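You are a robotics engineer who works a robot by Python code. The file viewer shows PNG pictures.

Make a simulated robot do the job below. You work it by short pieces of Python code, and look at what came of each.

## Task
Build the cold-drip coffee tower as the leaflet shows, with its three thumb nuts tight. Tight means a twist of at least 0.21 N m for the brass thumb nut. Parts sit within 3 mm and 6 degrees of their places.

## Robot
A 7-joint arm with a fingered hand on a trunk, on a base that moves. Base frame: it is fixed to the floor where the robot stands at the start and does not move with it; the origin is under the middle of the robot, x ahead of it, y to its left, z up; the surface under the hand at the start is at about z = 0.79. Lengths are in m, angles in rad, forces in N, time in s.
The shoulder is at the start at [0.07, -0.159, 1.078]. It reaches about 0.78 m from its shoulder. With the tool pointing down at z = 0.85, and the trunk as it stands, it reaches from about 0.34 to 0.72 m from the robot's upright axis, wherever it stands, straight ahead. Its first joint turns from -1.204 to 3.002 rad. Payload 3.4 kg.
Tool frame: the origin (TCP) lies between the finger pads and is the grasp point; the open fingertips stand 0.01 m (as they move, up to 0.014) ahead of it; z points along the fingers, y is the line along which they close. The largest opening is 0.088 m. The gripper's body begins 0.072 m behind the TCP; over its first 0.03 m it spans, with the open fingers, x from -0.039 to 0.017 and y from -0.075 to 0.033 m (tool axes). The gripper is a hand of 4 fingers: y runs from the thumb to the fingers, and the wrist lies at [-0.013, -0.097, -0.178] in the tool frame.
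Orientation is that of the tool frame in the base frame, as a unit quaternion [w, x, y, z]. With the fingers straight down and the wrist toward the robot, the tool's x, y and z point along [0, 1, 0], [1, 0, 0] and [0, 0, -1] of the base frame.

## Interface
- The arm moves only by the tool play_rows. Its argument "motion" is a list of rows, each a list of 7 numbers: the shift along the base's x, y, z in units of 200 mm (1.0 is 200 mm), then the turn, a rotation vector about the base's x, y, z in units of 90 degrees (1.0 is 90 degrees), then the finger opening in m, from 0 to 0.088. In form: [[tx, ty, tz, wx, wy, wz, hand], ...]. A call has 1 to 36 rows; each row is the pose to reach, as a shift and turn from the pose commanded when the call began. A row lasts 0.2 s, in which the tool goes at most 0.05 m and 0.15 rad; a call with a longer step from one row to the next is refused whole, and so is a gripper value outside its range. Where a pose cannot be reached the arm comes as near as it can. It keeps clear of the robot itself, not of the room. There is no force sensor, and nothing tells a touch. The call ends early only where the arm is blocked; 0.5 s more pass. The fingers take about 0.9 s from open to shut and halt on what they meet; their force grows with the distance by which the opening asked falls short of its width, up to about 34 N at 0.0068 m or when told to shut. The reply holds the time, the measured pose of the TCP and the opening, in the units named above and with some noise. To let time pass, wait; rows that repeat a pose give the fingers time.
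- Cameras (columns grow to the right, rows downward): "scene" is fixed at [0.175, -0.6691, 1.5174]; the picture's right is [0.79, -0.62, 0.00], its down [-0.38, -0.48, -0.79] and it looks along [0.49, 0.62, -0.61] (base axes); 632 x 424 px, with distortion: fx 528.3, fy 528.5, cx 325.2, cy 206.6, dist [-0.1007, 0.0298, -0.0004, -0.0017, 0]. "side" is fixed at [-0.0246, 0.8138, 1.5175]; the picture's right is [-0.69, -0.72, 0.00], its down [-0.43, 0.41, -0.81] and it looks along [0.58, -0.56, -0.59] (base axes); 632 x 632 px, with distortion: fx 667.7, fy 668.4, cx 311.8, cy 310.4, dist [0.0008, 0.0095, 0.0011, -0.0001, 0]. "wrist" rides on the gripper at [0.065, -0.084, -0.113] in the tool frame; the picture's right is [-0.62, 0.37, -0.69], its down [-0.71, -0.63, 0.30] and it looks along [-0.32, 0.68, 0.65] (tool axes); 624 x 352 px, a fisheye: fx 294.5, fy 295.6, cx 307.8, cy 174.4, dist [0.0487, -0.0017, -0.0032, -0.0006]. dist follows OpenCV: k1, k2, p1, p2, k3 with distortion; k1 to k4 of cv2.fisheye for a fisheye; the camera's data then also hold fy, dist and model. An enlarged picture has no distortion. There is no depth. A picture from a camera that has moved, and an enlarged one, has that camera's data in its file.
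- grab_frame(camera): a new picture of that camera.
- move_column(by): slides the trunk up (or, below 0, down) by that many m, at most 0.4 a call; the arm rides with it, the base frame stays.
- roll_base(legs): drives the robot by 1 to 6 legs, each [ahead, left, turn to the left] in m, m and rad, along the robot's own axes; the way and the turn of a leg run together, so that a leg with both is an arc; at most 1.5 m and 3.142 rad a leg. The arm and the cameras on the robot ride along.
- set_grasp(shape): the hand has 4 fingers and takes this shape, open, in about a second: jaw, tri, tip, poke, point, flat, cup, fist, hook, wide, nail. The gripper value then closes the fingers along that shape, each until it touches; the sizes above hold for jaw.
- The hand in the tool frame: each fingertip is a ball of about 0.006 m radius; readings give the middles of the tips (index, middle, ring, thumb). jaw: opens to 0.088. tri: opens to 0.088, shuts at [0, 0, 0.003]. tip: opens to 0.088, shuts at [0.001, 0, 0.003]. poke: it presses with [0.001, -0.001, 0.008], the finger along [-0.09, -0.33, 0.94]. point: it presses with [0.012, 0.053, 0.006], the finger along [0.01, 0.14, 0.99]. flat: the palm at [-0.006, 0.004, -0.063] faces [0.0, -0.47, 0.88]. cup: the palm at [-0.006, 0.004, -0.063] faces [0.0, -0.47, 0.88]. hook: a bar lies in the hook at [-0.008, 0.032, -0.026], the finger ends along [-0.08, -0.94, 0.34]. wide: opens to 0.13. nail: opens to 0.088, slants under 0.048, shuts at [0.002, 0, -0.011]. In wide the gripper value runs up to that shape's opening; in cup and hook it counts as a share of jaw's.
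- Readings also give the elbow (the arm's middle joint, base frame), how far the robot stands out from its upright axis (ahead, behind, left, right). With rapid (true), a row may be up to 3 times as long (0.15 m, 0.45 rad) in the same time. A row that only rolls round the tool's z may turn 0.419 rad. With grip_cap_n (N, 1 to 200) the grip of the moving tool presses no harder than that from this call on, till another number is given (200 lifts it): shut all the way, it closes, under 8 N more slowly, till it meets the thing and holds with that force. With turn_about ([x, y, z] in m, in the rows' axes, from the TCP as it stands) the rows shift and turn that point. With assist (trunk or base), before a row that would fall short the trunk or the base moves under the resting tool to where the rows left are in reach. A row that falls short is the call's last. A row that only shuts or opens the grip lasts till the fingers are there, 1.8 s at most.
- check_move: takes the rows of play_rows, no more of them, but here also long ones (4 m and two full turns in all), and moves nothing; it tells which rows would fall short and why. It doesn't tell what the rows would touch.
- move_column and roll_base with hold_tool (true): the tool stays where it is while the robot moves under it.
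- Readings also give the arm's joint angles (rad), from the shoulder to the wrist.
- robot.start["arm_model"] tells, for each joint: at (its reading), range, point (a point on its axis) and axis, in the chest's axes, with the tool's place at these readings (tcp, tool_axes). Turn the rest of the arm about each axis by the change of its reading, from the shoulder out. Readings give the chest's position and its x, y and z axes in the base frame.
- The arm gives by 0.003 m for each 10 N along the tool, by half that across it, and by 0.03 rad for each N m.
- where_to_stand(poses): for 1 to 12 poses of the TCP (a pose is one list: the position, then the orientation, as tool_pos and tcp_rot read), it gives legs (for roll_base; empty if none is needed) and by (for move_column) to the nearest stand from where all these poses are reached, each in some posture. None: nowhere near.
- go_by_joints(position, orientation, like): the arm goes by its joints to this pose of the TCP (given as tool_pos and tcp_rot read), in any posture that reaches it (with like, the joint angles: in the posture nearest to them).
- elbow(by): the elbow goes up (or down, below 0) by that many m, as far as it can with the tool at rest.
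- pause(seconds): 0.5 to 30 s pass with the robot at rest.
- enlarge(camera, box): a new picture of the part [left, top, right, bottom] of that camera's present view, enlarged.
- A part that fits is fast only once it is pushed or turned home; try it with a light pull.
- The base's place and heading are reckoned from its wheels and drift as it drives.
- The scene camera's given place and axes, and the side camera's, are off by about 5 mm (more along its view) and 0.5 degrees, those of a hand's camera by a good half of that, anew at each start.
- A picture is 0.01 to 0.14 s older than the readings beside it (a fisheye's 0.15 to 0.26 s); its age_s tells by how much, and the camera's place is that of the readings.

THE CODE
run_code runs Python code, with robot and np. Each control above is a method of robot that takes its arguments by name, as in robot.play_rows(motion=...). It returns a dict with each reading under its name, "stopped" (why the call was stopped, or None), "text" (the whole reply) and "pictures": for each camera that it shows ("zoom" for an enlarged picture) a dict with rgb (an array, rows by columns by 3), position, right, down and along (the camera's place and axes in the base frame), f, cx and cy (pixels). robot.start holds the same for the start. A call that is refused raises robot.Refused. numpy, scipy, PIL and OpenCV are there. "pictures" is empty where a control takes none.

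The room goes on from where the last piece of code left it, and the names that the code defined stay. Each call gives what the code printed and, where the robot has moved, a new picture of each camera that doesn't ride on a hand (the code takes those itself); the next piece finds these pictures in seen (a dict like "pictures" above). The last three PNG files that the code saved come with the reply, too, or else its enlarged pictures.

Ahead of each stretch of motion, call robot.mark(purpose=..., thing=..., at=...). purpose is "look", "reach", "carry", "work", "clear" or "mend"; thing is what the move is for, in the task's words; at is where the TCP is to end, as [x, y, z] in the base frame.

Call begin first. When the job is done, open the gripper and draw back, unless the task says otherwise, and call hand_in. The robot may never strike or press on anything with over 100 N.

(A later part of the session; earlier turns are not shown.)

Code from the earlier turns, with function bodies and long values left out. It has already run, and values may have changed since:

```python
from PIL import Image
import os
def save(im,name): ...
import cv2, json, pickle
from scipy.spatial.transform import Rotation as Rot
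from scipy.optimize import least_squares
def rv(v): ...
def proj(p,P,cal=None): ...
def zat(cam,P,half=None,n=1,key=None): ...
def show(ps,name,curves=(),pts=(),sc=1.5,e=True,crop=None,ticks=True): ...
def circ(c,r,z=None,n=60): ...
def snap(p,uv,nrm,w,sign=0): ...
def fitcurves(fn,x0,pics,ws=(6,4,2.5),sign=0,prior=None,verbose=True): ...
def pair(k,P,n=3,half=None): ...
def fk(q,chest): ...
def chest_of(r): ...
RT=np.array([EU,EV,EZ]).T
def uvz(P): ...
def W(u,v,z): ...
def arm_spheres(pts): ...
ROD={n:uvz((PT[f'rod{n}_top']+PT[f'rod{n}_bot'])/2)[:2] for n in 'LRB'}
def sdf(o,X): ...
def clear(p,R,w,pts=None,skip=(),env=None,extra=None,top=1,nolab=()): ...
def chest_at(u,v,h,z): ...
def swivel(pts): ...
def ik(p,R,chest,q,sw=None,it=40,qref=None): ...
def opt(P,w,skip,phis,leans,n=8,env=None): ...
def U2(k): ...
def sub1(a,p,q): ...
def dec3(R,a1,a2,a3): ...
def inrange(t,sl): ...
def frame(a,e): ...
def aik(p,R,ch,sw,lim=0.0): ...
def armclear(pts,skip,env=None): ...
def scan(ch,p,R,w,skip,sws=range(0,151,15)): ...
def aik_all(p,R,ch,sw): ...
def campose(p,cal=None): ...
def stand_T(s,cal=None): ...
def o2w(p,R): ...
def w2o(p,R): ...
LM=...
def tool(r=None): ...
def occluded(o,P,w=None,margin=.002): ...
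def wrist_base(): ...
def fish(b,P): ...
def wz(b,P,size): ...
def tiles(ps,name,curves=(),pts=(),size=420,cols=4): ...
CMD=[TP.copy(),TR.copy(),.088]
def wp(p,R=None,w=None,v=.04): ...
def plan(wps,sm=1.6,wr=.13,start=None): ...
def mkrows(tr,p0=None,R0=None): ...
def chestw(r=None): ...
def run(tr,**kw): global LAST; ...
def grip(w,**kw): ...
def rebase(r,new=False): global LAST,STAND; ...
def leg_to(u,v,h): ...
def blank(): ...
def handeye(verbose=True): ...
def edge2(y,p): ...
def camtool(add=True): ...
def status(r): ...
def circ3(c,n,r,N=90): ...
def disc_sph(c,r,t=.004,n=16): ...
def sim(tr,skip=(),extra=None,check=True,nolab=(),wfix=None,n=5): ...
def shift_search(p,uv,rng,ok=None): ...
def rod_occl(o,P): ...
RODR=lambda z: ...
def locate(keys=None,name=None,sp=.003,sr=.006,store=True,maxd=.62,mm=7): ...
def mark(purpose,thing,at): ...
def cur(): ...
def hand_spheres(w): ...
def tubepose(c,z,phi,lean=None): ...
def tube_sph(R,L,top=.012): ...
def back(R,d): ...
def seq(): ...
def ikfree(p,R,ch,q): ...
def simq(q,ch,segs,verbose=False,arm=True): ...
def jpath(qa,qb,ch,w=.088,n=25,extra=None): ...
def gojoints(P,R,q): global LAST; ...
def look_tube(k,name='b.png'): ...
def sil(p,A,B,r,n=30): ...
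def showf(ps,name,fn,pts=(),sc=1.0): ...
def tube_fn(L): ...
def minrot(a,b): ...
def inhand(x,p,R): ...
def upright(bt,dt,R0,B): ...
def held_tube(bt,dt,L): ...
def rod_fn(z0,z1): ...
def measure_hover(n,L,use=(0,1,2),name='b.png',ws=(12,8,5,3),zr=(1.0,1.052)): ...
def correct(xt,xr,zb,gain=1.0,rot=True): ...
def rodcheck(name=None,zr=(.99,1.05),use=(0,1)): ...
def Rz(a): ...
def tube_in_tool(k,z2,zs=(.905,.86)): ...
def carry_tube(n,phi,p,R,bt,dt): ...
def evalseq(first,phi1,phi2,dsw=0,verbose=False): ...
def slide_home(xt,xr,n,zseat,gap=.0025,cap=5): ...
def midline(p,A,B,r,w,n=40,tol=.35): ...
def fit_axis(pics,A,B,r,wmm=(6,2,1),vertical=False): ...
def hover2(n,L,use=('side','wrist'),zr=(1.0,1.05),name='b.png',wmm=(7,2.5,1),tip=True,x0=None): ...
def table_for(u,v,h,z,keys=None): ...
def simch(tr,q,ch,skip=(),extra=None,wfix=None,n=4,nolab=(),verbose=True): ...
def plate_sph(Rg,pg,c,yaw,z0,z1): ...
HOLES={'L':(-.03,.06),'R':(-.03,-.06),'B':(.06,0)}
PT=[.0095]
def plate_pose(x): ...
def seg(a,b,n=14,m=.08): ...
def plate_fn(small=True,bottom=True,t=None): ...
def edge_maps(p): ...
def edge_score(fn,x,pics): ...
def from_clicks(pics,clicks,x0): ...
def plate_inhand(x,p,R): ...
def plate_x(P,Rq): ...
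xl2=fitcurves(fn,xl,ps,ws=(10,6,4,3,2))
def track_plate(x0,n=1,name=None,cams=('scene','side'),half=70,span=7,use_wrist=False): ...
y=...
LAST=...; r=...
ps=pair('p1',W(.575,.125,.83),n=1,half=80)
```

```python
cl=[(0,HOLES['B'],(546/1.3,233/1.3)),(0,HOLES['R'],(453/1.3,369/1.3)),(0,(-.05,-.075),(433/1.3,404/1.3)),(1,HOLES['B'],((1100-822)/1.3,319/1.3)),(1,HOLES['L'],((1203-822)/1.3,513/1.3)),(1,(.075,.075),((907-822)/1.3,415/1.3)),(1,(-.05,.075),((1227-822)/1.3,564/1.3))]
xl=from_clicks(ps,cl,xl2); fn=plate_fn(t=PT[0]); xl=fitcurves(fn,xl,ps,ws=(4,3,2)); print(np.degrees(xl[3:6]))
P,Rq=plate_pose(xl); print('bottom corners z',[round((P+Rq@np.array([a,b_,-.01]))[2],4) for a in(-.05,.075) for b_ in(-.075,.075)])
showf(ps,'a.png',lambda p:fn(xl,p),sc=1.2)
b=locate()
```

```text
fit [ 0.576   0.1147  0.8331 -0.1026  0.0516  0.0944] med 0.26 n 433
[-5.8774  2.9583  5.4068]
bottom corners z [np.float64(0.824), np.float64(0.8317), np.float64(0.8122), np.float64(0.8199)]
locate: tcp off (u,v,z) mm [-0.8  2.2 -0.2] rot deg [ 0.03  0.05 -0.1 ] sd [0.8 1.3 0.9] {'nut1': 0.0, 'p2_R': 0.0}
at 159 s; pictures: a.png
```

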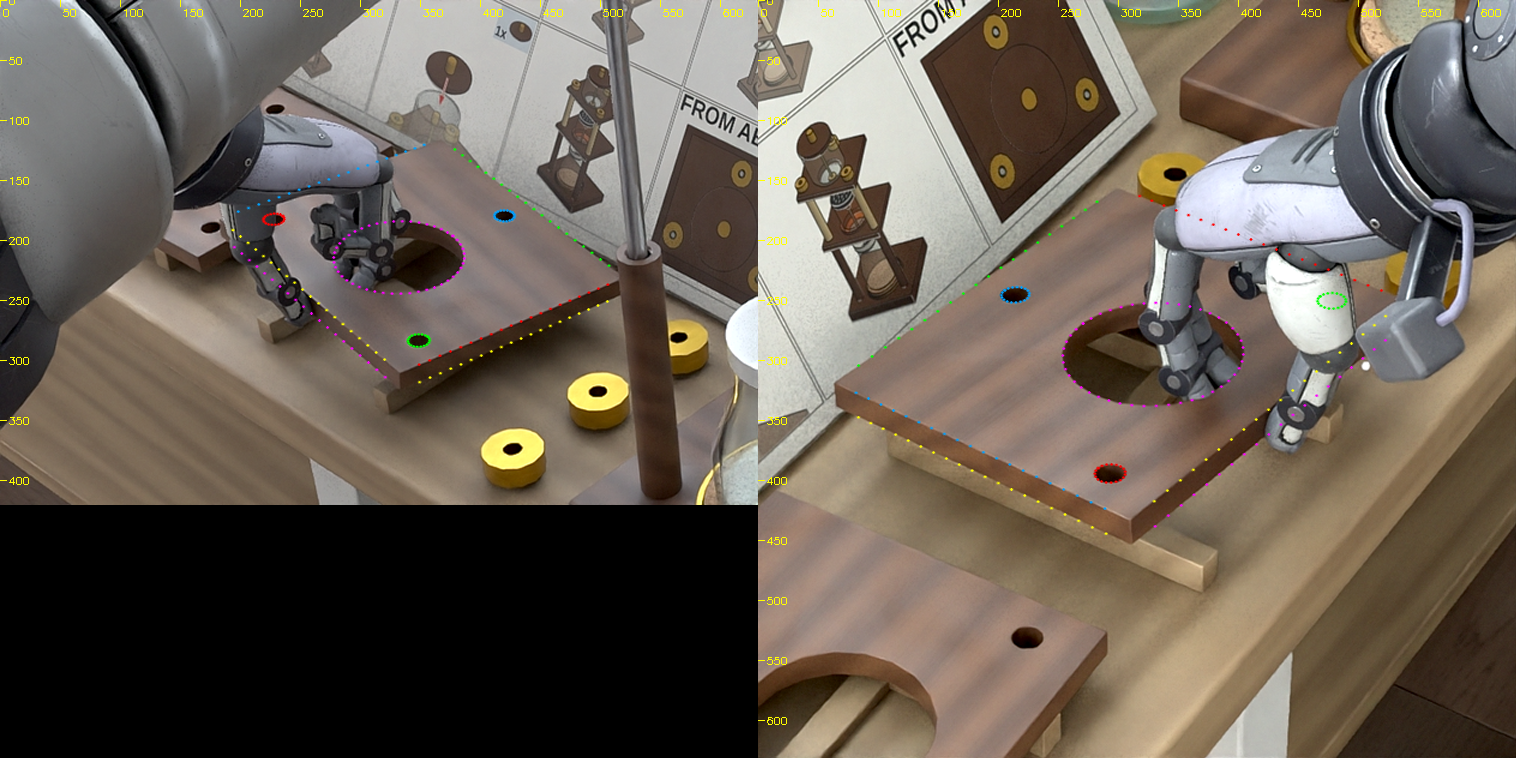

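```python
pt,Rt=o2w(*camtool(False)); tips=np.array(LAST['fingertips'])@Rt.T+pt
print(np.round((tips-P)@Rq*1e3,1))
pt2,Rt2=b['tool']; print(np.round((np.array(LAST['fingertips'])@Rt2.T+pt2-P)@Rq*1e3,1))
bb=wrist_base(); z=wz(bb,tips[[0,1,3]].mean(0),.03)
xw=fitcurves(fn,xl,[wz(bb,W(*xl[:3])-[.01,0,0],.09)],ws=(8,5,3,2)); Pw,Rw=plate_pose(xw); print(np.round((tips-Pw)@Rw*1e3,1),np.degrees(xw[3:]))
show([z,zat('scene',tips[3],half=26),zat('side',tips[3]+[.015,0,0],half=30)],'a.png',pts=list(tips),sc=1)
```

```text
[[-24.2   6.7  -5. ]
 [-24.4  -8.2  -4.6]
 [-45.8 -19.1  51.7]
 [-52.   -1.   -7.3]]
[[-25.2   8.8  -5.4]
 [-25.4  -6.   -5. ]
 [-46.8 -17.   51.3]
 [-53.    1.2  -7.7]]
fit [ 0.5773  0.1126  0.8329 -0.1009  0.0487  0.0925] med 0.27 n 189
[[-25.7   8.7  -4.9]
 [-25.9  -6.1  -4.6]
 [-47.3 -17.2  51.8]
 [-53.5   1.1  -7.2]] [-5.7828  2.7929  5.302 ]
at 159 s; pictures: a.png
```

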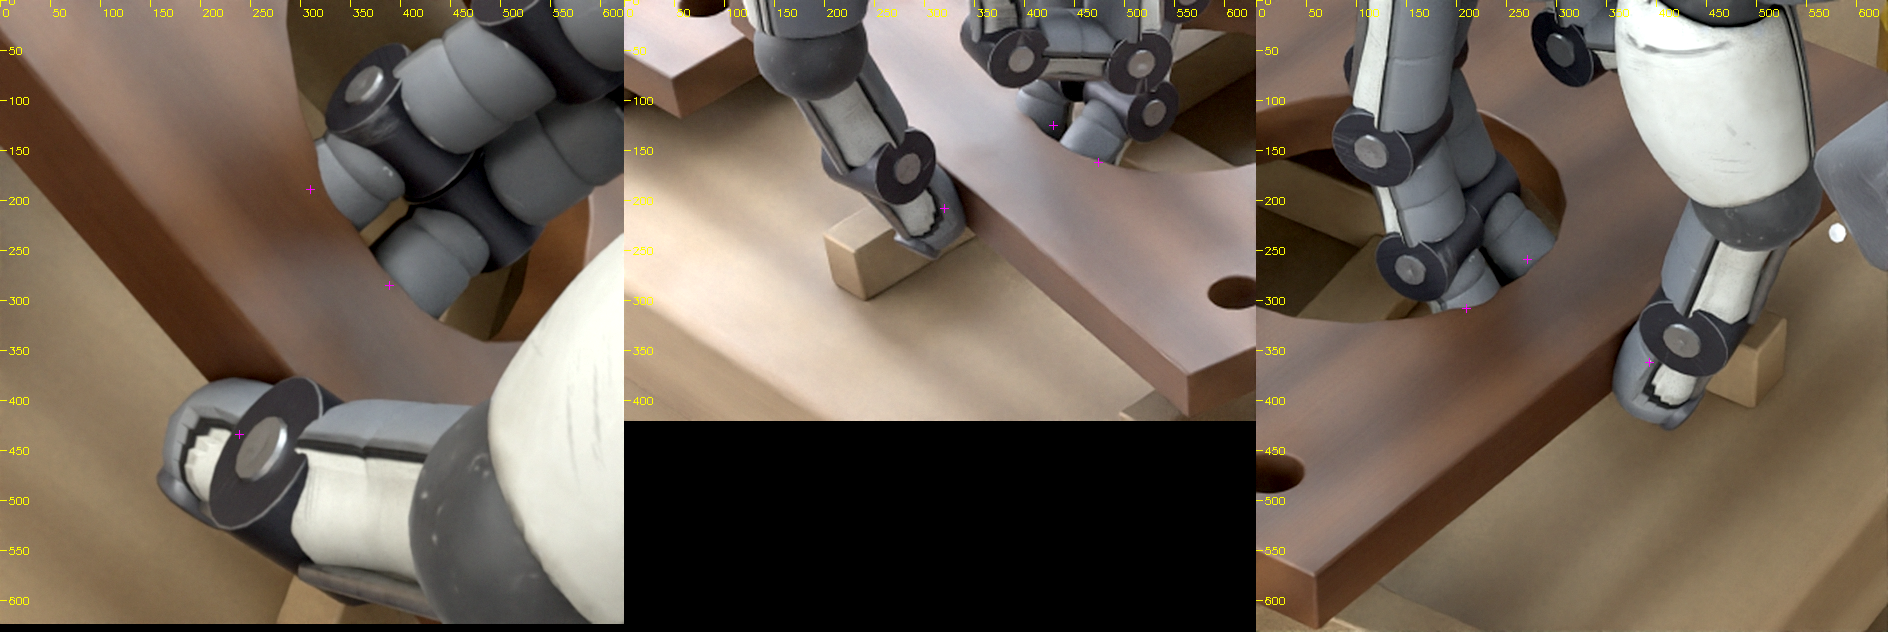

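```python
def rods_pose():
    A=np.array([HOLES[k] for k in 'LRB']); Bq=np.array([ROD[k] for k in 'LRB']); a=A-A.mean(0); c=Bq-Bq.mean(0)
    yaw=np.arctan2((a[:,0]*c[:,1]-a[:,1]*c[:,0]).sum(),(a*c).sum()); Q=np.array([[np.cos(yaw),-np.sin(yaw)],[np.sin(yaw),np.cos(yaw)]])
    t=Bq.mean(0)-Q@A.mean(0); return t,yaw,np.round((A@Q.T+t-Bq)*1e3,2)
print(rods_pose()); tT,yT,_=rods_pose()
def plate_goal(z,pitch=0.): return np.array([*tT,z,yT,0,np.radians(pitch)])
def tool_for(xgoal,ih):
    P,Rq=plate_pose(xgoal); R=Rq@ih[1].T; return P-R@ih[0],R
def plate_spheres(ih):
    o=[[x,y,-.005] for x in np.linspace(-.045,.07,9) for y in np.linspace(-.07,.07,11) if x in(-.045,.07) or abs(abs(y)-.07)<1e-6]
    return np.c_[np.array(o)@ih[1].T+ih[0],np.full(len(o),.005)]
ih=plate_inhand(xl,*b['tool']); Ph,Rh=tool_for(plate_goal(1.095),ih); Pd,_=tool_for(plate_goal(.9446),ih); print(uvz(Ph))
p,R=cur(); q=np.array(LAST['joint angles']); c0=chestw()
for du,dv in((0,0),(-.04,0),(-.05,0),(-.05,-.03),(-.05,.03)):
    d=W(du,dv,0); ch=(c0[0]+d,c0[1]); print(du,dv)
    tr=[(a,b_,.02) for a,b_,c in plan([wp(p+d+[0,0,.03],v=.015),wp(W(.53,.11,1.05),Rh),wp(W(.54,.05,1.115)),wp(Ph+[0,0,.015]),wp(Ph,v=.01)],start=(p+d,R))]; q3=simch(tr,q,ch,skip=('p1',),extra=plate_spheres(ih))
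    tr=[(a,b_,.02) for a,b_,c in plan([wp(Pd,v=.02)],start=(Ph,Rh))]; q4=simch(tr,q3,ch,skip=('p1',))
```

```text
(array([ 0.5869, -0.1372]), np.float64(0.008012445007736754), array([[ 0.17, -0.05],
       [ 0.01, -0.05],
       [-0.18,  0.1 ]]))
[ 0.5497 -0.1368  1.0915]
0 0
17 rows; hand [(0.013, 'rodB', 'held', 16), (0.013, 'rodL', 'held', 16), (0.0131, 'rodR', 'held', 16), (0.0285, 'table', 'held', 0)] arm (0.051, 'rodL', 0) q [ 2.25  1.07  1.18  2.47  1.17  1.33 -1.76] sw 76 e 0.0 margin 0.04 (4, 16) jump 0.17
10 rows; hand [(0.0223, 'rodR', 'ring', 5), (0.0244, 'funnel', 'middle', 9), (0.031, 'rodL', 'index', 5), (0.0345, 'carafe2', 'middle', 9)] arm (0.088, 'rodR', 9) q [ 1.87  0.99  0.92  2.46  0.54  1.24 -1.45] sw 74 e 0.0001 margin 0.0 (4, 4) jump 0.08
-0.04 0
17 rows; hand [(0.013, 'rodB', 'held', 16), (0.013, 'rodL', 'held', 16), (0.0131, 'rodR', 'held', 16), (0.0285, 'table', 'held', 0)] arm (0.081, 'rodL', 0) q [ 2.25  0.99  1.12  2.32  1.16  1.24 -1.81] sw 74 e 0.0003 margin 0.19 (4, 16) jump 0.15
10 rows; hand [(0.0223, 'rodR', 'ring', 5), (0.0244, 'funnel', 'middle', 9), (0.031, 'rodL', 'index', 5), (0.0345, 'carafe2', 'middle', 9)] arm (0.09, 'rodR', 9) q [ 1.89  0.92  0.91  2.31  0.6   1.13 -1.49] sw 71 e 0.0001 margin 0.15 (4, 4) jump 0.07
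-0.05 0
17 rows; hand [(0.013, 'rodB', 'held', 16), (0.013, 'rodL', 'held', 16), (0.0131, 'rodR', 'held', 16), (0.0285, 'table', 'held', 0)] arm (0.09, 'rodL', 0) q [ 2.25  0.97  1.11  2.29  1.17  1.22 -1.82] sw 73 e 0.0002 margin 0.22 (2, 0) jump 0.15
10 rows; hand [(0.0223, 'rodR', 'ring', 5), (0.0244, 'funnel', 'middle', 9), (0.031, 'rodL', 'index', 5), (0.0345, 'carafe2', 'middle', 9)] arm (0.09, 'rodR', 9) q [ 1.9   0.9   0.91  2.28  0.61  1.11 -1.5 ] sw 70 e 0.0001 margin 0.19 (4, 4) jump 0.07
-0.05 -0.03
17 rows; hand [(0.013, 'nut2', 'held', 0), (0.013, 'rodB', 'held', 16), (0.013, 'rodL', 'held', 16), (0.0131, 'rodR', 'held', 16)] arm (0.085, 'rodL', 0) q [ 2.21  0.86  1.16  2.26  1.17  1.25 -1.74] sw 71 e 0.0003 margin 0.22 (2, 0) jump 0.15
10 rows; hand [(0.0223, 'rodR', 'ring', 5), (0.0244, 'funnel', 'middle', 9), (0.031, 'rodL', 'index', 5), (0.0345, 'carafe2', 'middle', 9)] arm (0.089, 'rodR', 9) q [ 1.87  0.79  0.95  2.25  0.64  1.16 -1.43] sw 69 e 0.0001 margin 0.22 (4, 4) jump 0.07
-0.05 0.03
17 rows; hand [(0.013, 'rodB', 'held', 16), (0.013, 'rodL', 'held', 16), (0.0131, 'rodR', 'held', 16), (0.0148, 'p2', 'held', 0)] arm (0.099, 'rodL', 0) q [ 2.3   1.08  1.05  2.3   1.17  1.19 -1.92] sw 76 e 0.0002 margin 0.22 (4, 16) jump 0.15
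10 rows; hand [(0.0223, 'rodR', 'ring', 5), (0.0244, 'funnel', 'middle', 9), (0.031, 'rodL', 'index', 5), (0.0345, 'carafe2', 'middle', 9)] arm (0.09, 'rodR', 9) q [ 1.93  1.02  0.87  2.29  0.6   1.05 -1.58] sw 71 e 0.0001 margin 0.18 (4, 4) jump 0.07
at 159 s; pictures: none, as the robot has not moved
```

```python
mark('carry','plate',Pd)
r=robot.roll_base(legs=[[-.04,0,0]]); rebase(r,True); CMD[2]=0.0; status(r); print(r['stopped'],r['fingertips'])
b=locate(sp=.01,sr=.01,mm=10)
x0=plate_x(b['tool'][0]+b['tool'][1]@ih[0],b['tool'][1]@ih[1]); xl,ps=track_plate(x0,name='a.png',span=3)
```

```text
t 160.2 stopped None tcp(cam) [0.4974 0.1182 0.8338] err cam [ 0.   0.1 -0.2] read [0. 0. 0.] deg [0.   0.1  0.02] open 0.0134 q [1.646, -0.187, 0.929, 1.709, 0.901, 1.262, -0.894] sw 61 chest z 1.1843
None [[0.0076, 0.0114, 0.0034], [-0.0069, 0.0121, 0.0023], [-0.0205, -0.004, -0.0545], [-0.0014, -0.0162, 0.0025]]
locate: tcp off (u,v,z) mm [ 4.3  1.3 -3.1] rot deg [-0. -0.  0.] sd [2.8 2.2 3.2] {'p2_R': 0.1}
plate [0.5348 0.117  0.8329] yaw,roll,pitch [-1.55  3.51  5.87] score 22.9
at 160 s; pictures: scene, side, a.png
```

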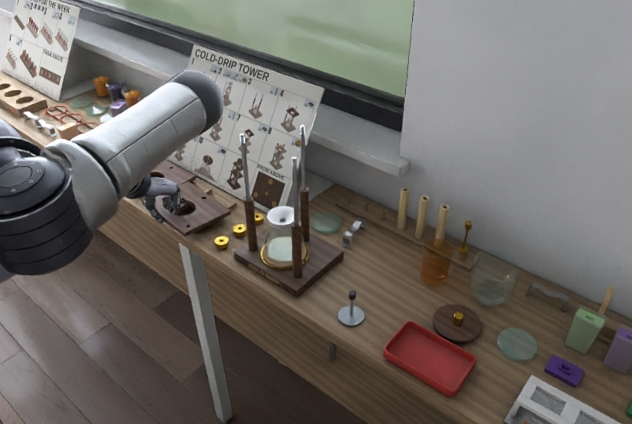

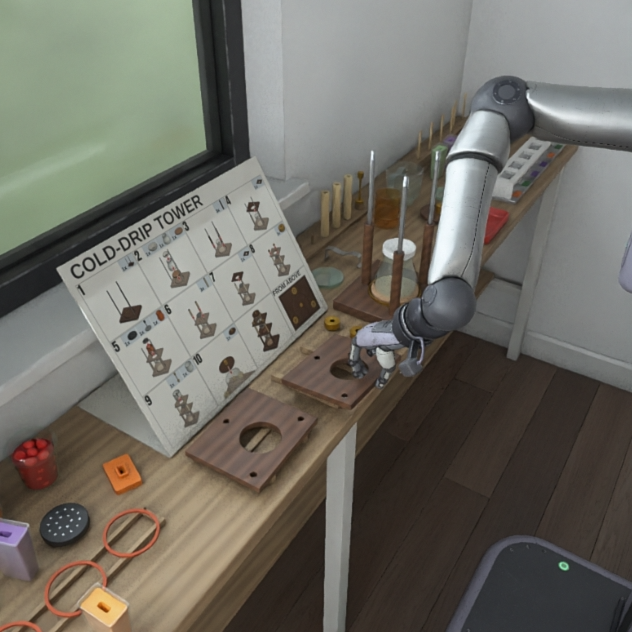

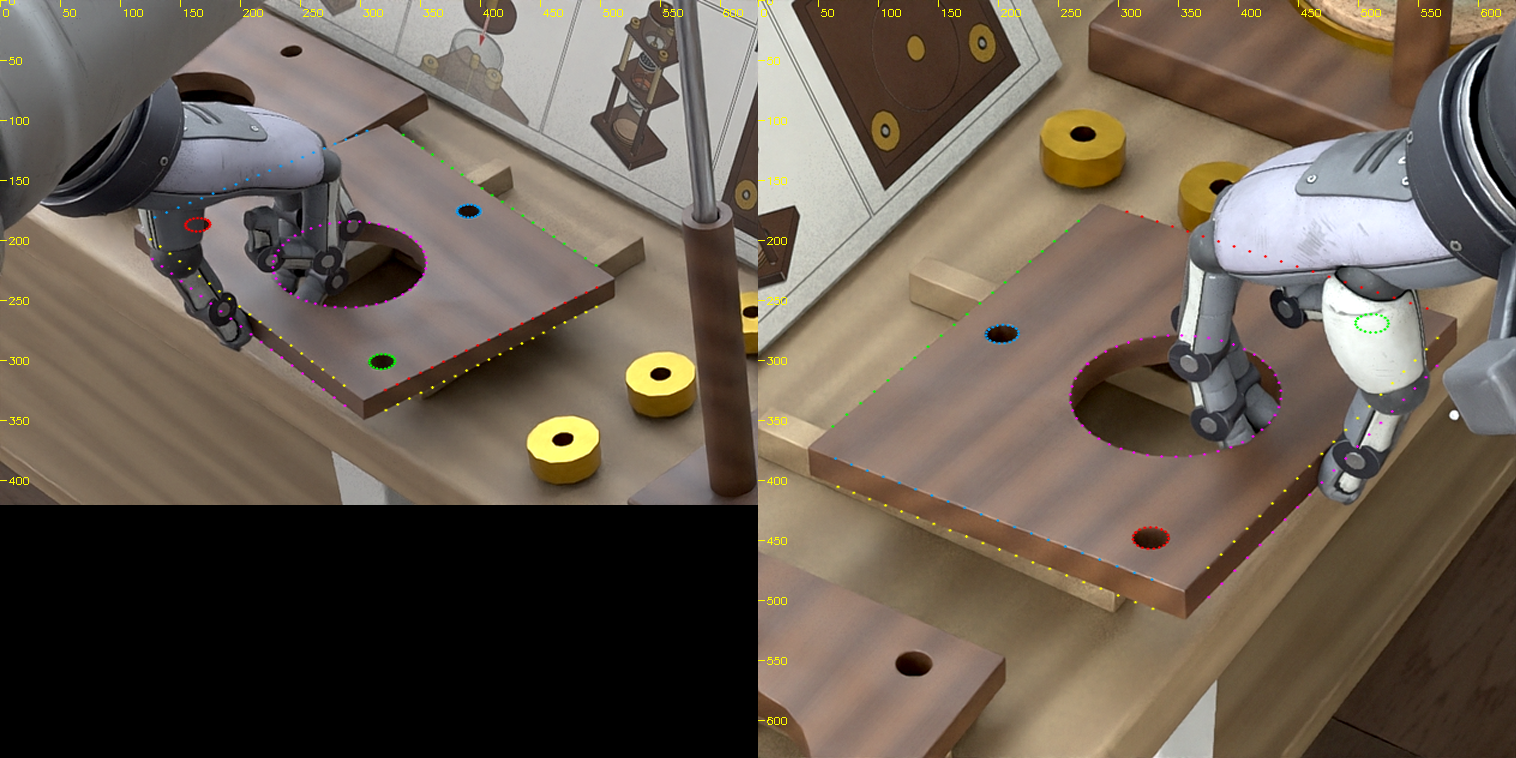

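```python
def plate_rel():
    """plate pose in the tool frame, from the hand camera alone"""
    global ih
    bb=wrist_base(); pt,Rt=o2w(*camtool(False)); x0=plate_x(pt+Rt@ih[0],Rt@ih[1]); z=wz(bb,W(*x0[:3])-[.01,0,0],.1); fn=plate_fn(t=PT[0])
    P0,R0=plate_pose(x0); piv=P0+R0@np.array([-.045,0,0]); best=[]
    for dy in np.radians(np.arange(-9,9.1,1.)):
        for dr in np.radians(np.arange(-4.2,4.3,1.4)):
            for dp in np.radians([-1.5,0,1.5]):
                Q=rv([0,0,dy])@R0@rv([dr,dp,0]); x=plate_x(piv-Q@np.array([-.045,0,0]),Q); best.append((edge_score(fn,x,[z]),x))
    best.sort(key=lambda a:-a[0]); out=[]
    for s,x in best[:4]:
        y=fitcurves(fn,x,[z],ws=(10,6,4,3,2),verbose=False); out.append((edge_score(fn,y,[z]),y))
    out.sort(key=lambda a:-a[0]); y=out[0][1]; ih=plate_inhand(y,pt,Rt); Pw,Rw=plate_pose(y)
    tips=(np.array(LAST['fingertips'])@Rt.T+pt-Pw)@Rw
    print('wrist fit',np.round(y[:3],4),np.round(np.degrees(y[3:]),2),'score',round(float(out[0][0]),1),'tips z',np.round(tips[[0,1,3],2]*1e3,1),'tips y',np.round(tips[[0,1,3],1]*1e3,1))
    return y,z
yw,z=plate_rel()
def true_tool(x): return tool_for(x,ih)
pt,Rt=true_tool(xl); pc,Rc0=o2w(*camtool(False)); print('true - cam tool',np.round(uvz(pt-pc)*1e3,1),np.degrees(uvz(Rot.from_matrix(Rt@Rc0.T).as_rotvec())))
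xg=plate_goal(.865); xg[:2]=(.553,.112); P1,R1=tool_for(xg,ih)
tr=plan([wp(P1,R1,v=.02)],sm=1.4)
if sim(tr,skip=('p1',),extra=plate_spheres(ih),wfix=.02):
    r=run(tr,grip_cap_n=15); print(r['fingertips']); yw,z=plate_rel(); xl,ps=track_plate(yw,span=1); showf(ps+[z],'a.png',lambda p:fn(xl,p))
```

```text
wrist fit [0.535  0.1159 0.8331] [-1.36  3.46  5.94] score 9.1 tips z [-5.6 -3.5 -7.7] tips y [ 8.4 -6.   0.2]
true - cam tool [-0.2  1.2 -0.2] [ 0.0492 -0.0691 -0.2001]
4 rows; hand [(0.0275, 'table', 'held', 0), (0.0287, 'p2', 'held', 0), (0.0346, 'nut2', 'held', 0), (0.0384, 'nut1', 'held', 0), (0.0442, 'nut3', 'held', 0)] arm (0.082, 'rodL', 0) q [ 1.72 -0.2   0.93  1.73  0.89  1.32 -0.92] sw 57 e 0.0 limit margin 0.2 (2, 3)
check: every row is in reach
t 161.8 stopped None tcp(cam) [0.5147 0.1138 0.8614] err cam [-0.7  0.8 -0.4] read [ 0.6  0.6 -0.8] deg [-0.2   0.23  0.01] open 0.0139 q [1.723, -0.208, 0.929, 1.728, 0.901, 1.319, -0.929] sw 57 chest z 1.1842
[[0.0069, 0.0123, 0.0027], [-0.0069, 0.0121, 0.0023], [-0.0205, -0.004, -0.0545], [-0.0003, -0.0146, 0.0018]]
wrist fit [0.553  0.1128 0.8639] [-0.14  0.79  0.73] score 9.1 tips z [-4.4 -3.  -6.8] tips y [ 7.3 -6.4  0.6]
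plate [0.5534 0.1136 0.8635] yaw,roll,pitch [-0.33  0.63  0.8 ] score 22.9
at 162 s; pictures: scene, side, a.png
```

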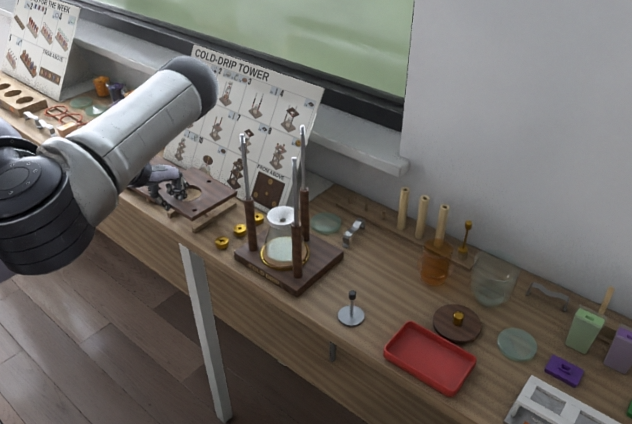

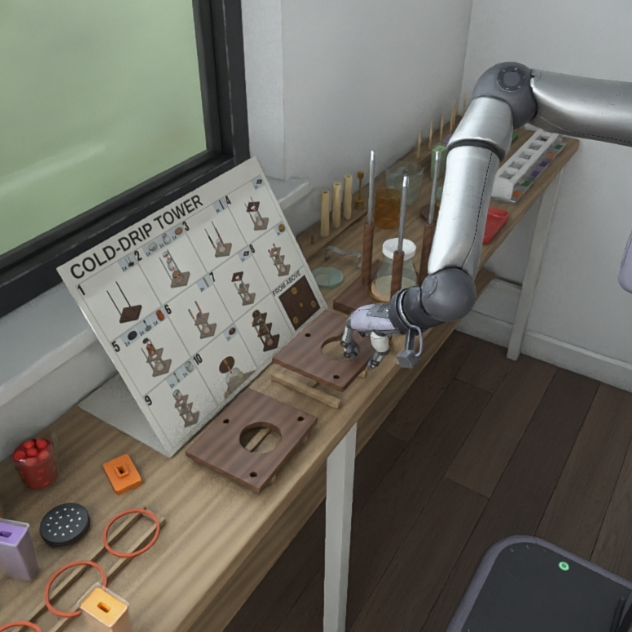

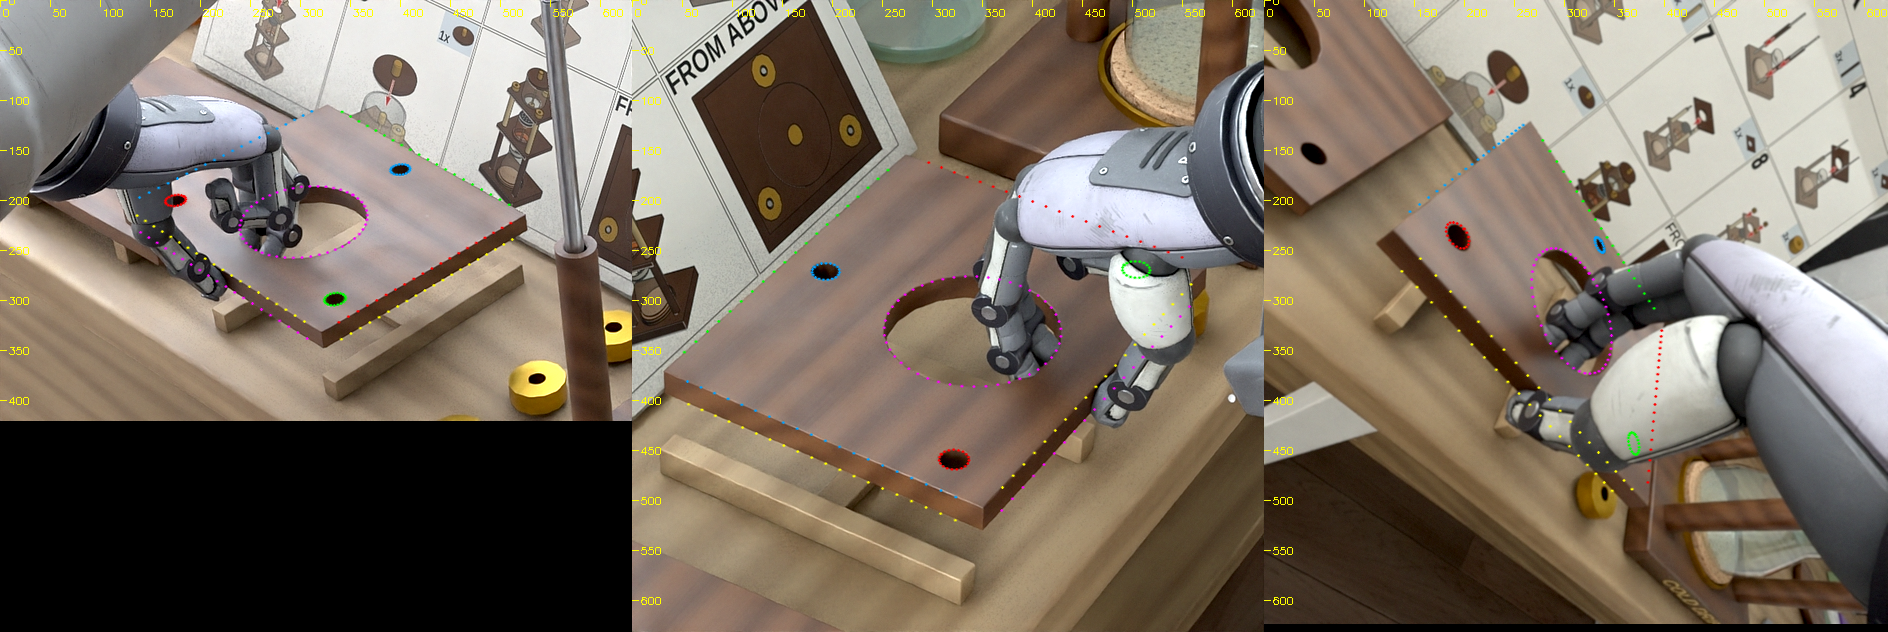

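```python
Ph,Rh=tool_for(plate_goal(1.096,-.5),ih); Ph=Ph-W(.0004,.0008,0)
p,R=cur()
tr=plan([wp(W(.52,.108,.93),v=.03),wp(W(.535,.09,1.06),Rh,v=.036),wp(W(.545,.03,1.118),v=.036),wp(Ph+W(0,.02,.018),v=.034),wp(Ph,v=.012)],sm=1.8)
if sim(tr,skip=('p1',),extra=plate_spheres(ih),wfix=.02):
    r=run(tr); print(r['fingertips']); yw,z=plate_rel(); xl,ps=track_plate(yw,span=1); showf(ps+[z],'a.png',lambda p:fn(xl,p))
```

```text
17 rows; hand [(0.0135, 'rodL', 'held', 16), (0.014, 'rodR', 'held', 16), (0.0144, 'rodB', 'held', 16), (0.0595, 'p2', 'held', 0), (0.0638, 'nut2', 'held', 0)] arm (0.097, 'rodL', 0) q [ 2.28  0.95  1.1   2.34  1.13  1.3  -1.7 ] sw 71 e 0.0 limit margin 0.17 (4, 16)
check: every row is in reach
t 166.1 stopped None tcp(cam) [ 0.5496 -0.1372  1.094 ] err cam [1.3 0.2 1.3] read [0.7 0.2 1. ] deg [ 0.19  0.21 -0.18] open 0.0138 q [2.288, 0.941, 1.096, 2.339, 1.143, 1.293, -1.698] sw 71 chest z 1.1833
[[0.0069, 0.0123, 0.0027], [-0.0069, 0.0121, 0.0023], [-0.0205, -0.004, -0.0545], [-0.0003, -0.0146, 0.0018]]
wrist fit [ 0.5874 -0.1376  1.0974] [0.48 0.23 0.11] score 9.7 tips z [-4.9 -3.5 -7.4] tips y [ 7.1 -6.6  0.5]
plate [ 0.5854 -0.1371  1.0969] yaw,roll,pitch [0.27 0.23 0.25] score 14.4
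at 166 s; pictures: scene, side, a.png
```

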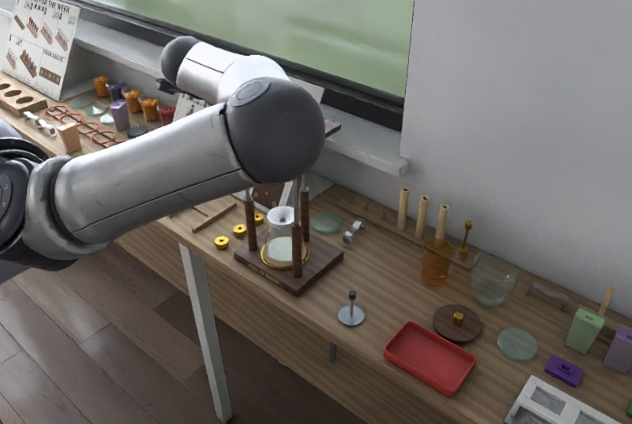

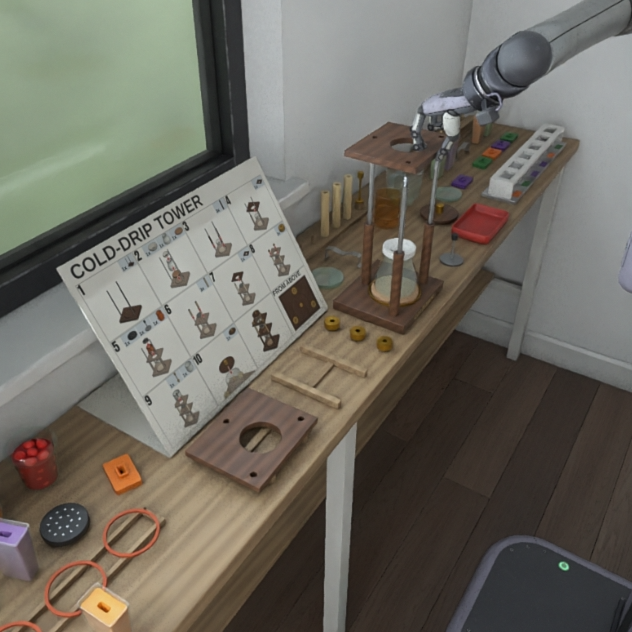

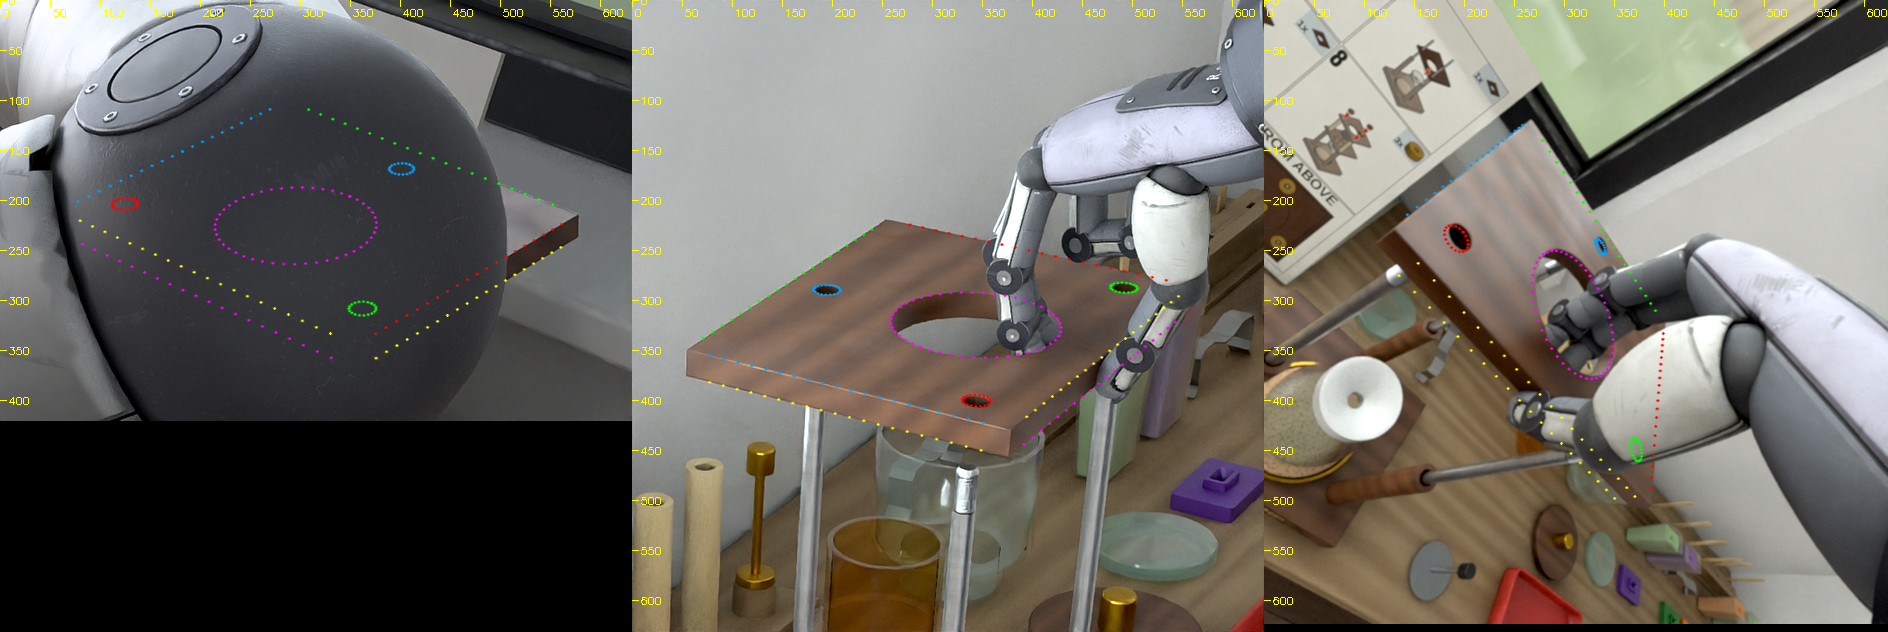

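```python
print({k:np.round(uvz(v[:3]),3) for k,v in LM.items()})
```

```text
{'nut1': array([ 0.536, -0.005,  0.805]), 'nut2': array([ 0.588, -0.004,  0.805]), 'nut3': array([ 0.641, -0.004,  0.805]), 'p2_R': array([0.549, 0.229, 0.812]), 'p2_L': array([0.544, 0.349, 0.812]), 'p2_B': array([0.637, 0.293, 0.812]), 'l1o': array([ 0.82 , -0.263,  0.899]), 'l2o': array([ 0.82 , -0.309,  0.899]), 'l3o': array([ 0.82 , -0.355,  0.899]), 'filt': array([ 0.555, -0.328,  0.794]), 'lid': array([ 0.656, -0.488,  0.801]), 'disc': array([0.702, 0.534, 0.805]), 'ring': array([ 0.587, -0.137,  0.814]), 'amber': array([ 0.739, -0.391,  0.865]), 'res': array([ 0.756, -0.502,  0.875]), 'funnel': array([ 0.586, -0.137,  0.909])}
at 166 s; pictures: none, as the robot has not moved
```

```python
def plate_block(o,X,x):
    """True where the plate hides world points X from o"""
    P,R=plate_pose(x); ol=(o-P)@R; Xl=(X-P)@R; out=np.zeros(len(X),bool)
    for zz in(0,-.005,-PT[0]):
        t=(zz-ol[2])/(Xl[:,2]-ol[2]); I=ol+(Xl-ol)*t[:,None]
        out|=(t>0)&(t<1)&(I[:,0]>-.053)&(I[:,0]<.078)&(abs(I[:,1])<.078)
    return out
def body_block(o,X,margin=.003):
    p,R=o2w(*camtool(False)); S,lab=hand_spheres(max(LAST['opening'],.014)); k=~np.isin(lab,('cam','bracket')) if np.linalg.norm(o-p)<.2 else np.ones(len(S),bool); S=S[k]; Cc=S[:,:3]@R.T+p; rr=S[:,3]
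    if np.linalg.norm(o-p)>.2:
        A,_=arm_spheres(fk(np.array(LAST['joint angles']),chestw())[2]); Cc=np.vstack([Cc,A[:,:3]]); rr=np.r_[rr,A[:,3]+.012]
    d=X-o; L=np.linalg.norm(d,axis=1); d=d/L[:,None]; t=np.clip(d@(Cc-o).T,0,L[:,None])
    D=np.linalg.norm((Cc-o)[None]-t[...,None]*d[:,None],axis=2)-rr; return D.min(1)<margin
def joint_plate(x0,zlow=.95,name='a.png',extra_lm=('funnel','filt','lid','ring'),scene=True,ztop=1.069):
    b=locate(store=False); loc0=b.get('loc',np.zeros(6)).copy(); c=W(x0[0]+.01,x0[1],x0[2]-.025)
    ps=[zat('side',c,half=66,n=3)]
    if scene: ps.append(zat('scene',c+[0,0,.0],half=80,n=2))
    P0,R0=plate_pose(x0); zr=min(x0[2]-.03,1.05)
    for P_,s in((P0+R0@np.array([-.015,.045,0]),.045),(P0+R0@np.array([.03,.02,0]),.055),(W(*ROD['L'],zr),.04),(W(*ROD['R'],zr-.03),.05),(W(*ROD['B'],zr-.05),.05)):
        z=wz(b,P_,s)
        if z is not None: ps.append(z)
    for k in extra_lm:
        if k in LM:
            z=wz(b,LM[k][:3],LM[k][3]+.012)
            if z is not None: z['only']=k; ps.append(z)
    pf=plate_fn(t=PT[0])
    def curves(y,p):
        if p['cam']=='wrist': p['loc']=y[6:12]
        if 'only' in p: return [circ(LM[p['only']],LM[p['only']][3],n=40)],['lm']
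        cs=pf(y[:6],p); lab=['plate']*len(cs)
        for k in 'LRB':
            for za,zb in((zlow,x0[2]-.012),(x0[2]+.003,1.053)):
                if min(zb,1.053)-za>.005: cs+=sil(p,W(*ROD[k],za),W(*ROD[k],min(zb,1.053)),.004,30); lab+=['rod' if za==zlow else 'rodup']*2
        return cs,lab
    y=np.r_[x0[:6],loc0]
    for w in(8,5,3,2):
        data=[]
        for p in ps:
            cs,lab=curves(y,p); o,_=campose(p); dd=[]
            for cc,l in zip(cs,lab):
                uv=proj(p,cc); t=np.gradient(uv,axis=0); t/=np.linalg.norm(t,axis=1)[:,None]+1e-9; n=np.stack([t[:,1],-t[:,0]],1); q,ok,st=snap(p,uv,n,w)
                ok&=~body_block(o,cc)
                if l in('rod','lm'): ok&=~plate_block(o,cc,y[:6])
                mm=np.linalg.norm(cc-o,axis=1)/p['f']*1e3; dd.append((q,n,ok,np.minimum(mm,.3)/.2 if p['cam']=='wrist' else mm*0+1))
            data.append(dd)
        def f(y):
            r=[]
            for p,dd in zip(ps,data):
                for cc,(q,n,ok,wt) in zip(curves(y,p)[0],dd): r.append((((proj(p,cc)-q)*n).sum(1)*wt)[ok])
            return np.concatenate(r+[y[6:9]/.003,y[9:12]/.005])
        s=least_squares(f,y,loss='cauchy',f_scale=.7,x_scale=1e-3); y=s.x
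    for p in ps: curves(y,p)
    P,R=plate_pose(y[:6]); e={k:np.round(((P+R@np.array([*HOLES[k],-PT[0]]))@RT-[*ROD[k],1.073])*1e3,2) for k in 'LRB'}
    print('plate',np.round(y[:3],4),np.round(np.degrees(y[3:6]),2),'hole bottom - rod top',e,'loc',np.round(uvz(y[6:9])*1e3,1),'med',round(float(np.median(abs(s.fun))),2),len(s.fun))
    if name:
        ims=[]
        for p,dd in zip(ps,data):
            if 'only' in p: continue
            show(p,'_t.png',[cc[d[2]] for cc,d in zip(curves(y,p)[0],dd) if d[2].any()],sc=1); ims.append(cv2.resize(np.array(Image.open('_t.png')),None,fx=.78,fy=.78,interpolation=cv2.INTER_AREA))
        os.remove('_t.png'); ims=[np.pad(i,((0,494-i.shape[0]),(0,494-i.shape[1]),(0,0))) for i in ims]; ims+=[ims[0]*0]*(8-len(ims)); save(np.vstack([np.hstack(ims[:4]),np.hstack(ims[4:8])]),name)
    return y[:6]
xj=joint_plate(xl)
```

```text
locate: tcp off (u,v,z) mm [-1.2 -0.4 -1.5] rot deg [-0.02  0.11  0.01] sd [0.4 0.3 0.3] {'nut1': 0.1, 'nut2': 0.1, 'nut3': 0.1, 'lid': 0.1, 'ring': 0.4, 'res': 0.4, 'funnel': 0.1}
Traceback (most recent call last):
  File "code117", line 42, in joint_plate
    ok&=~body_block(o,cc)
         ~~~~~~~~~~^^^^^^
  File "code117", line 9, in body_block
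    p,R=o2w(*camtool(False)); S,lab=hand_spheres(max(LAST['opening'],.014)); k=~np.isin(lab,('cam','bracket')) if np.linalg.norm(o-p)<.2 else np.ones(len(S),bool); S=S[k]; Cc=S[:,:3]@R.T+p; rr=S[:,3]
             ~~~~~~~^^^^^^^
  File "code33", line 6, in camtool
    b=wrist_base(); p,R=np.array(LAST['tool_pos']),q2R(LAST['tcp_rot'])
  File "code25", line 31, in wrist_base
    b=robot.grab_frame(camera='wrist')['pictures']['wrist']; b['cam']='wrist'; b['stand']=STAND; return b
      ~~~~~~~~~~~~~~~~^^^^^^^^^^^^^^^^
<run_path>.BrokenOff: this piece has run for an hour
at 166 s; pictures: 862_zoom.png, 863_zoom.png, 864_zoom.png
```

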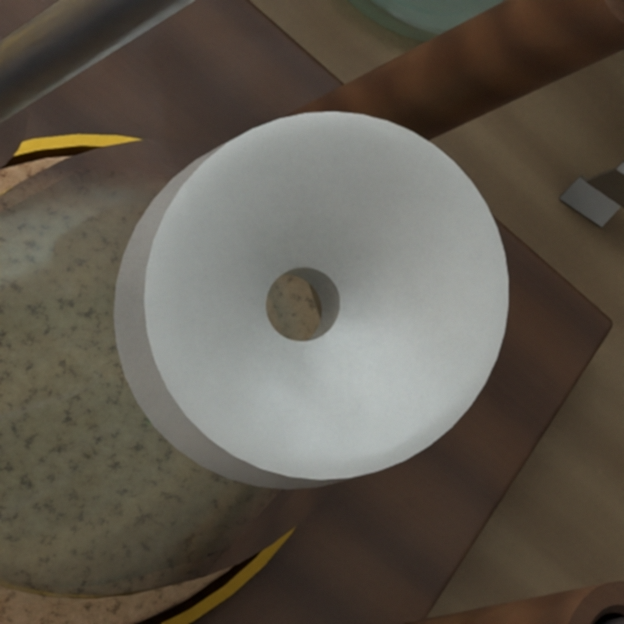

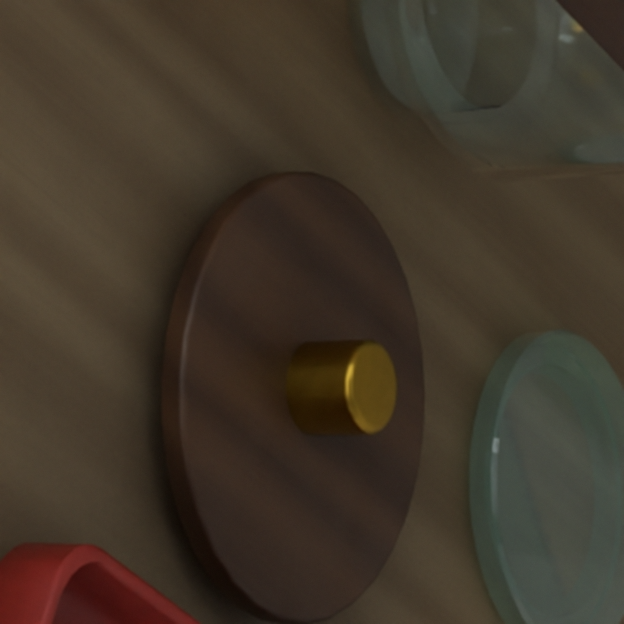

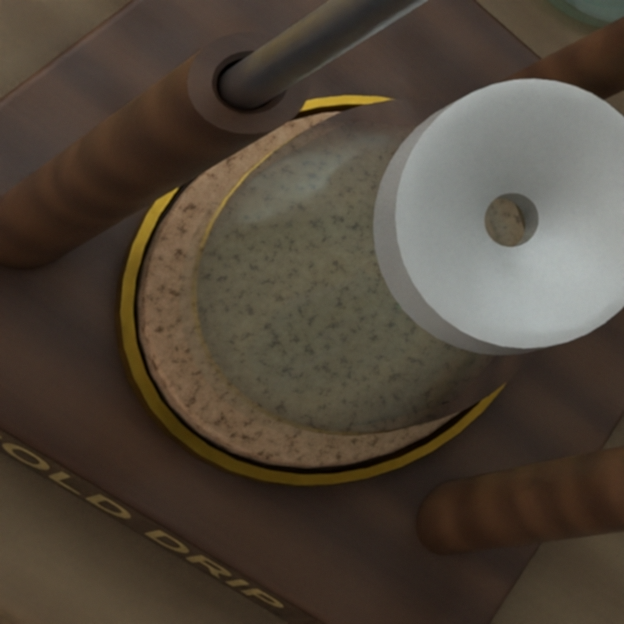

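```python
import time
_CT={}
def tool_now():
    k=LAST['time']
    if k not in _CT: _CT[k]=o2w(*camtool(False))
    return _CT[k]
def body_block(o,X,margin=.003):
    p,R=tool_now(); S,lab=hand_spheres(max(LAST['opening'],.014)); near=np.linalg.norm(o-p)<.2; k=~np.isin(lab,('cam','bracket')) if near else np.ones(len(S),bool); S=S[k]; Cc=S[:,:3]@R.T+p; rr=S[:,3]
    if not near:
        A,_=arm_spheres(fk(np.array(LAST['joint angles']),chestw())[2]); Cc=np.vstack([Cc,A[:,:3]]); rr=np.r_[rr,A[:,3]+.012]
    d=X-o; L=np.linalg.norm(d,axis=1); d=d/L[:,None]; t=np.clip(d@(Cc-o).T,0,L[:,None])
    D=np.linalg.norm((Cc-o)[None]-t[...,None]*d[:,None],axis=2)-rr; return D.min(1)<margin
t0=time.time(); xj=joint_plate(xl,extra_lm=('funnel','ring','lid')); print(time.time()-t0)
```

```text
locate: tcp off (u,v,z) mm [-1.2 -0.4 -1.5] rot deg [-0.02  0.11  0.  ] sd [0.4 0.3 0.3] {'nut1': 0.1, 'nut2': 0.1, 'nut3': 0.1, 'lid': 0.2, 'ring': 0.4, 'res': 0.4, 'funnel': 0.1}
plate [ 0.5858 -0.1378  1.0965] [0.4  0.18 0.21] hole bottom - rod top {'L': array([-0.83, -0.63, 14.03]), 'R': array([-1.11, -0.63, 13.65]), 'B': array([-1.24, -0.56, 13.51])} loc [-1.5 -0.1 -0.9] med 0.31 847
247.94077730178833
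at 166 s; pictures: a.png
```

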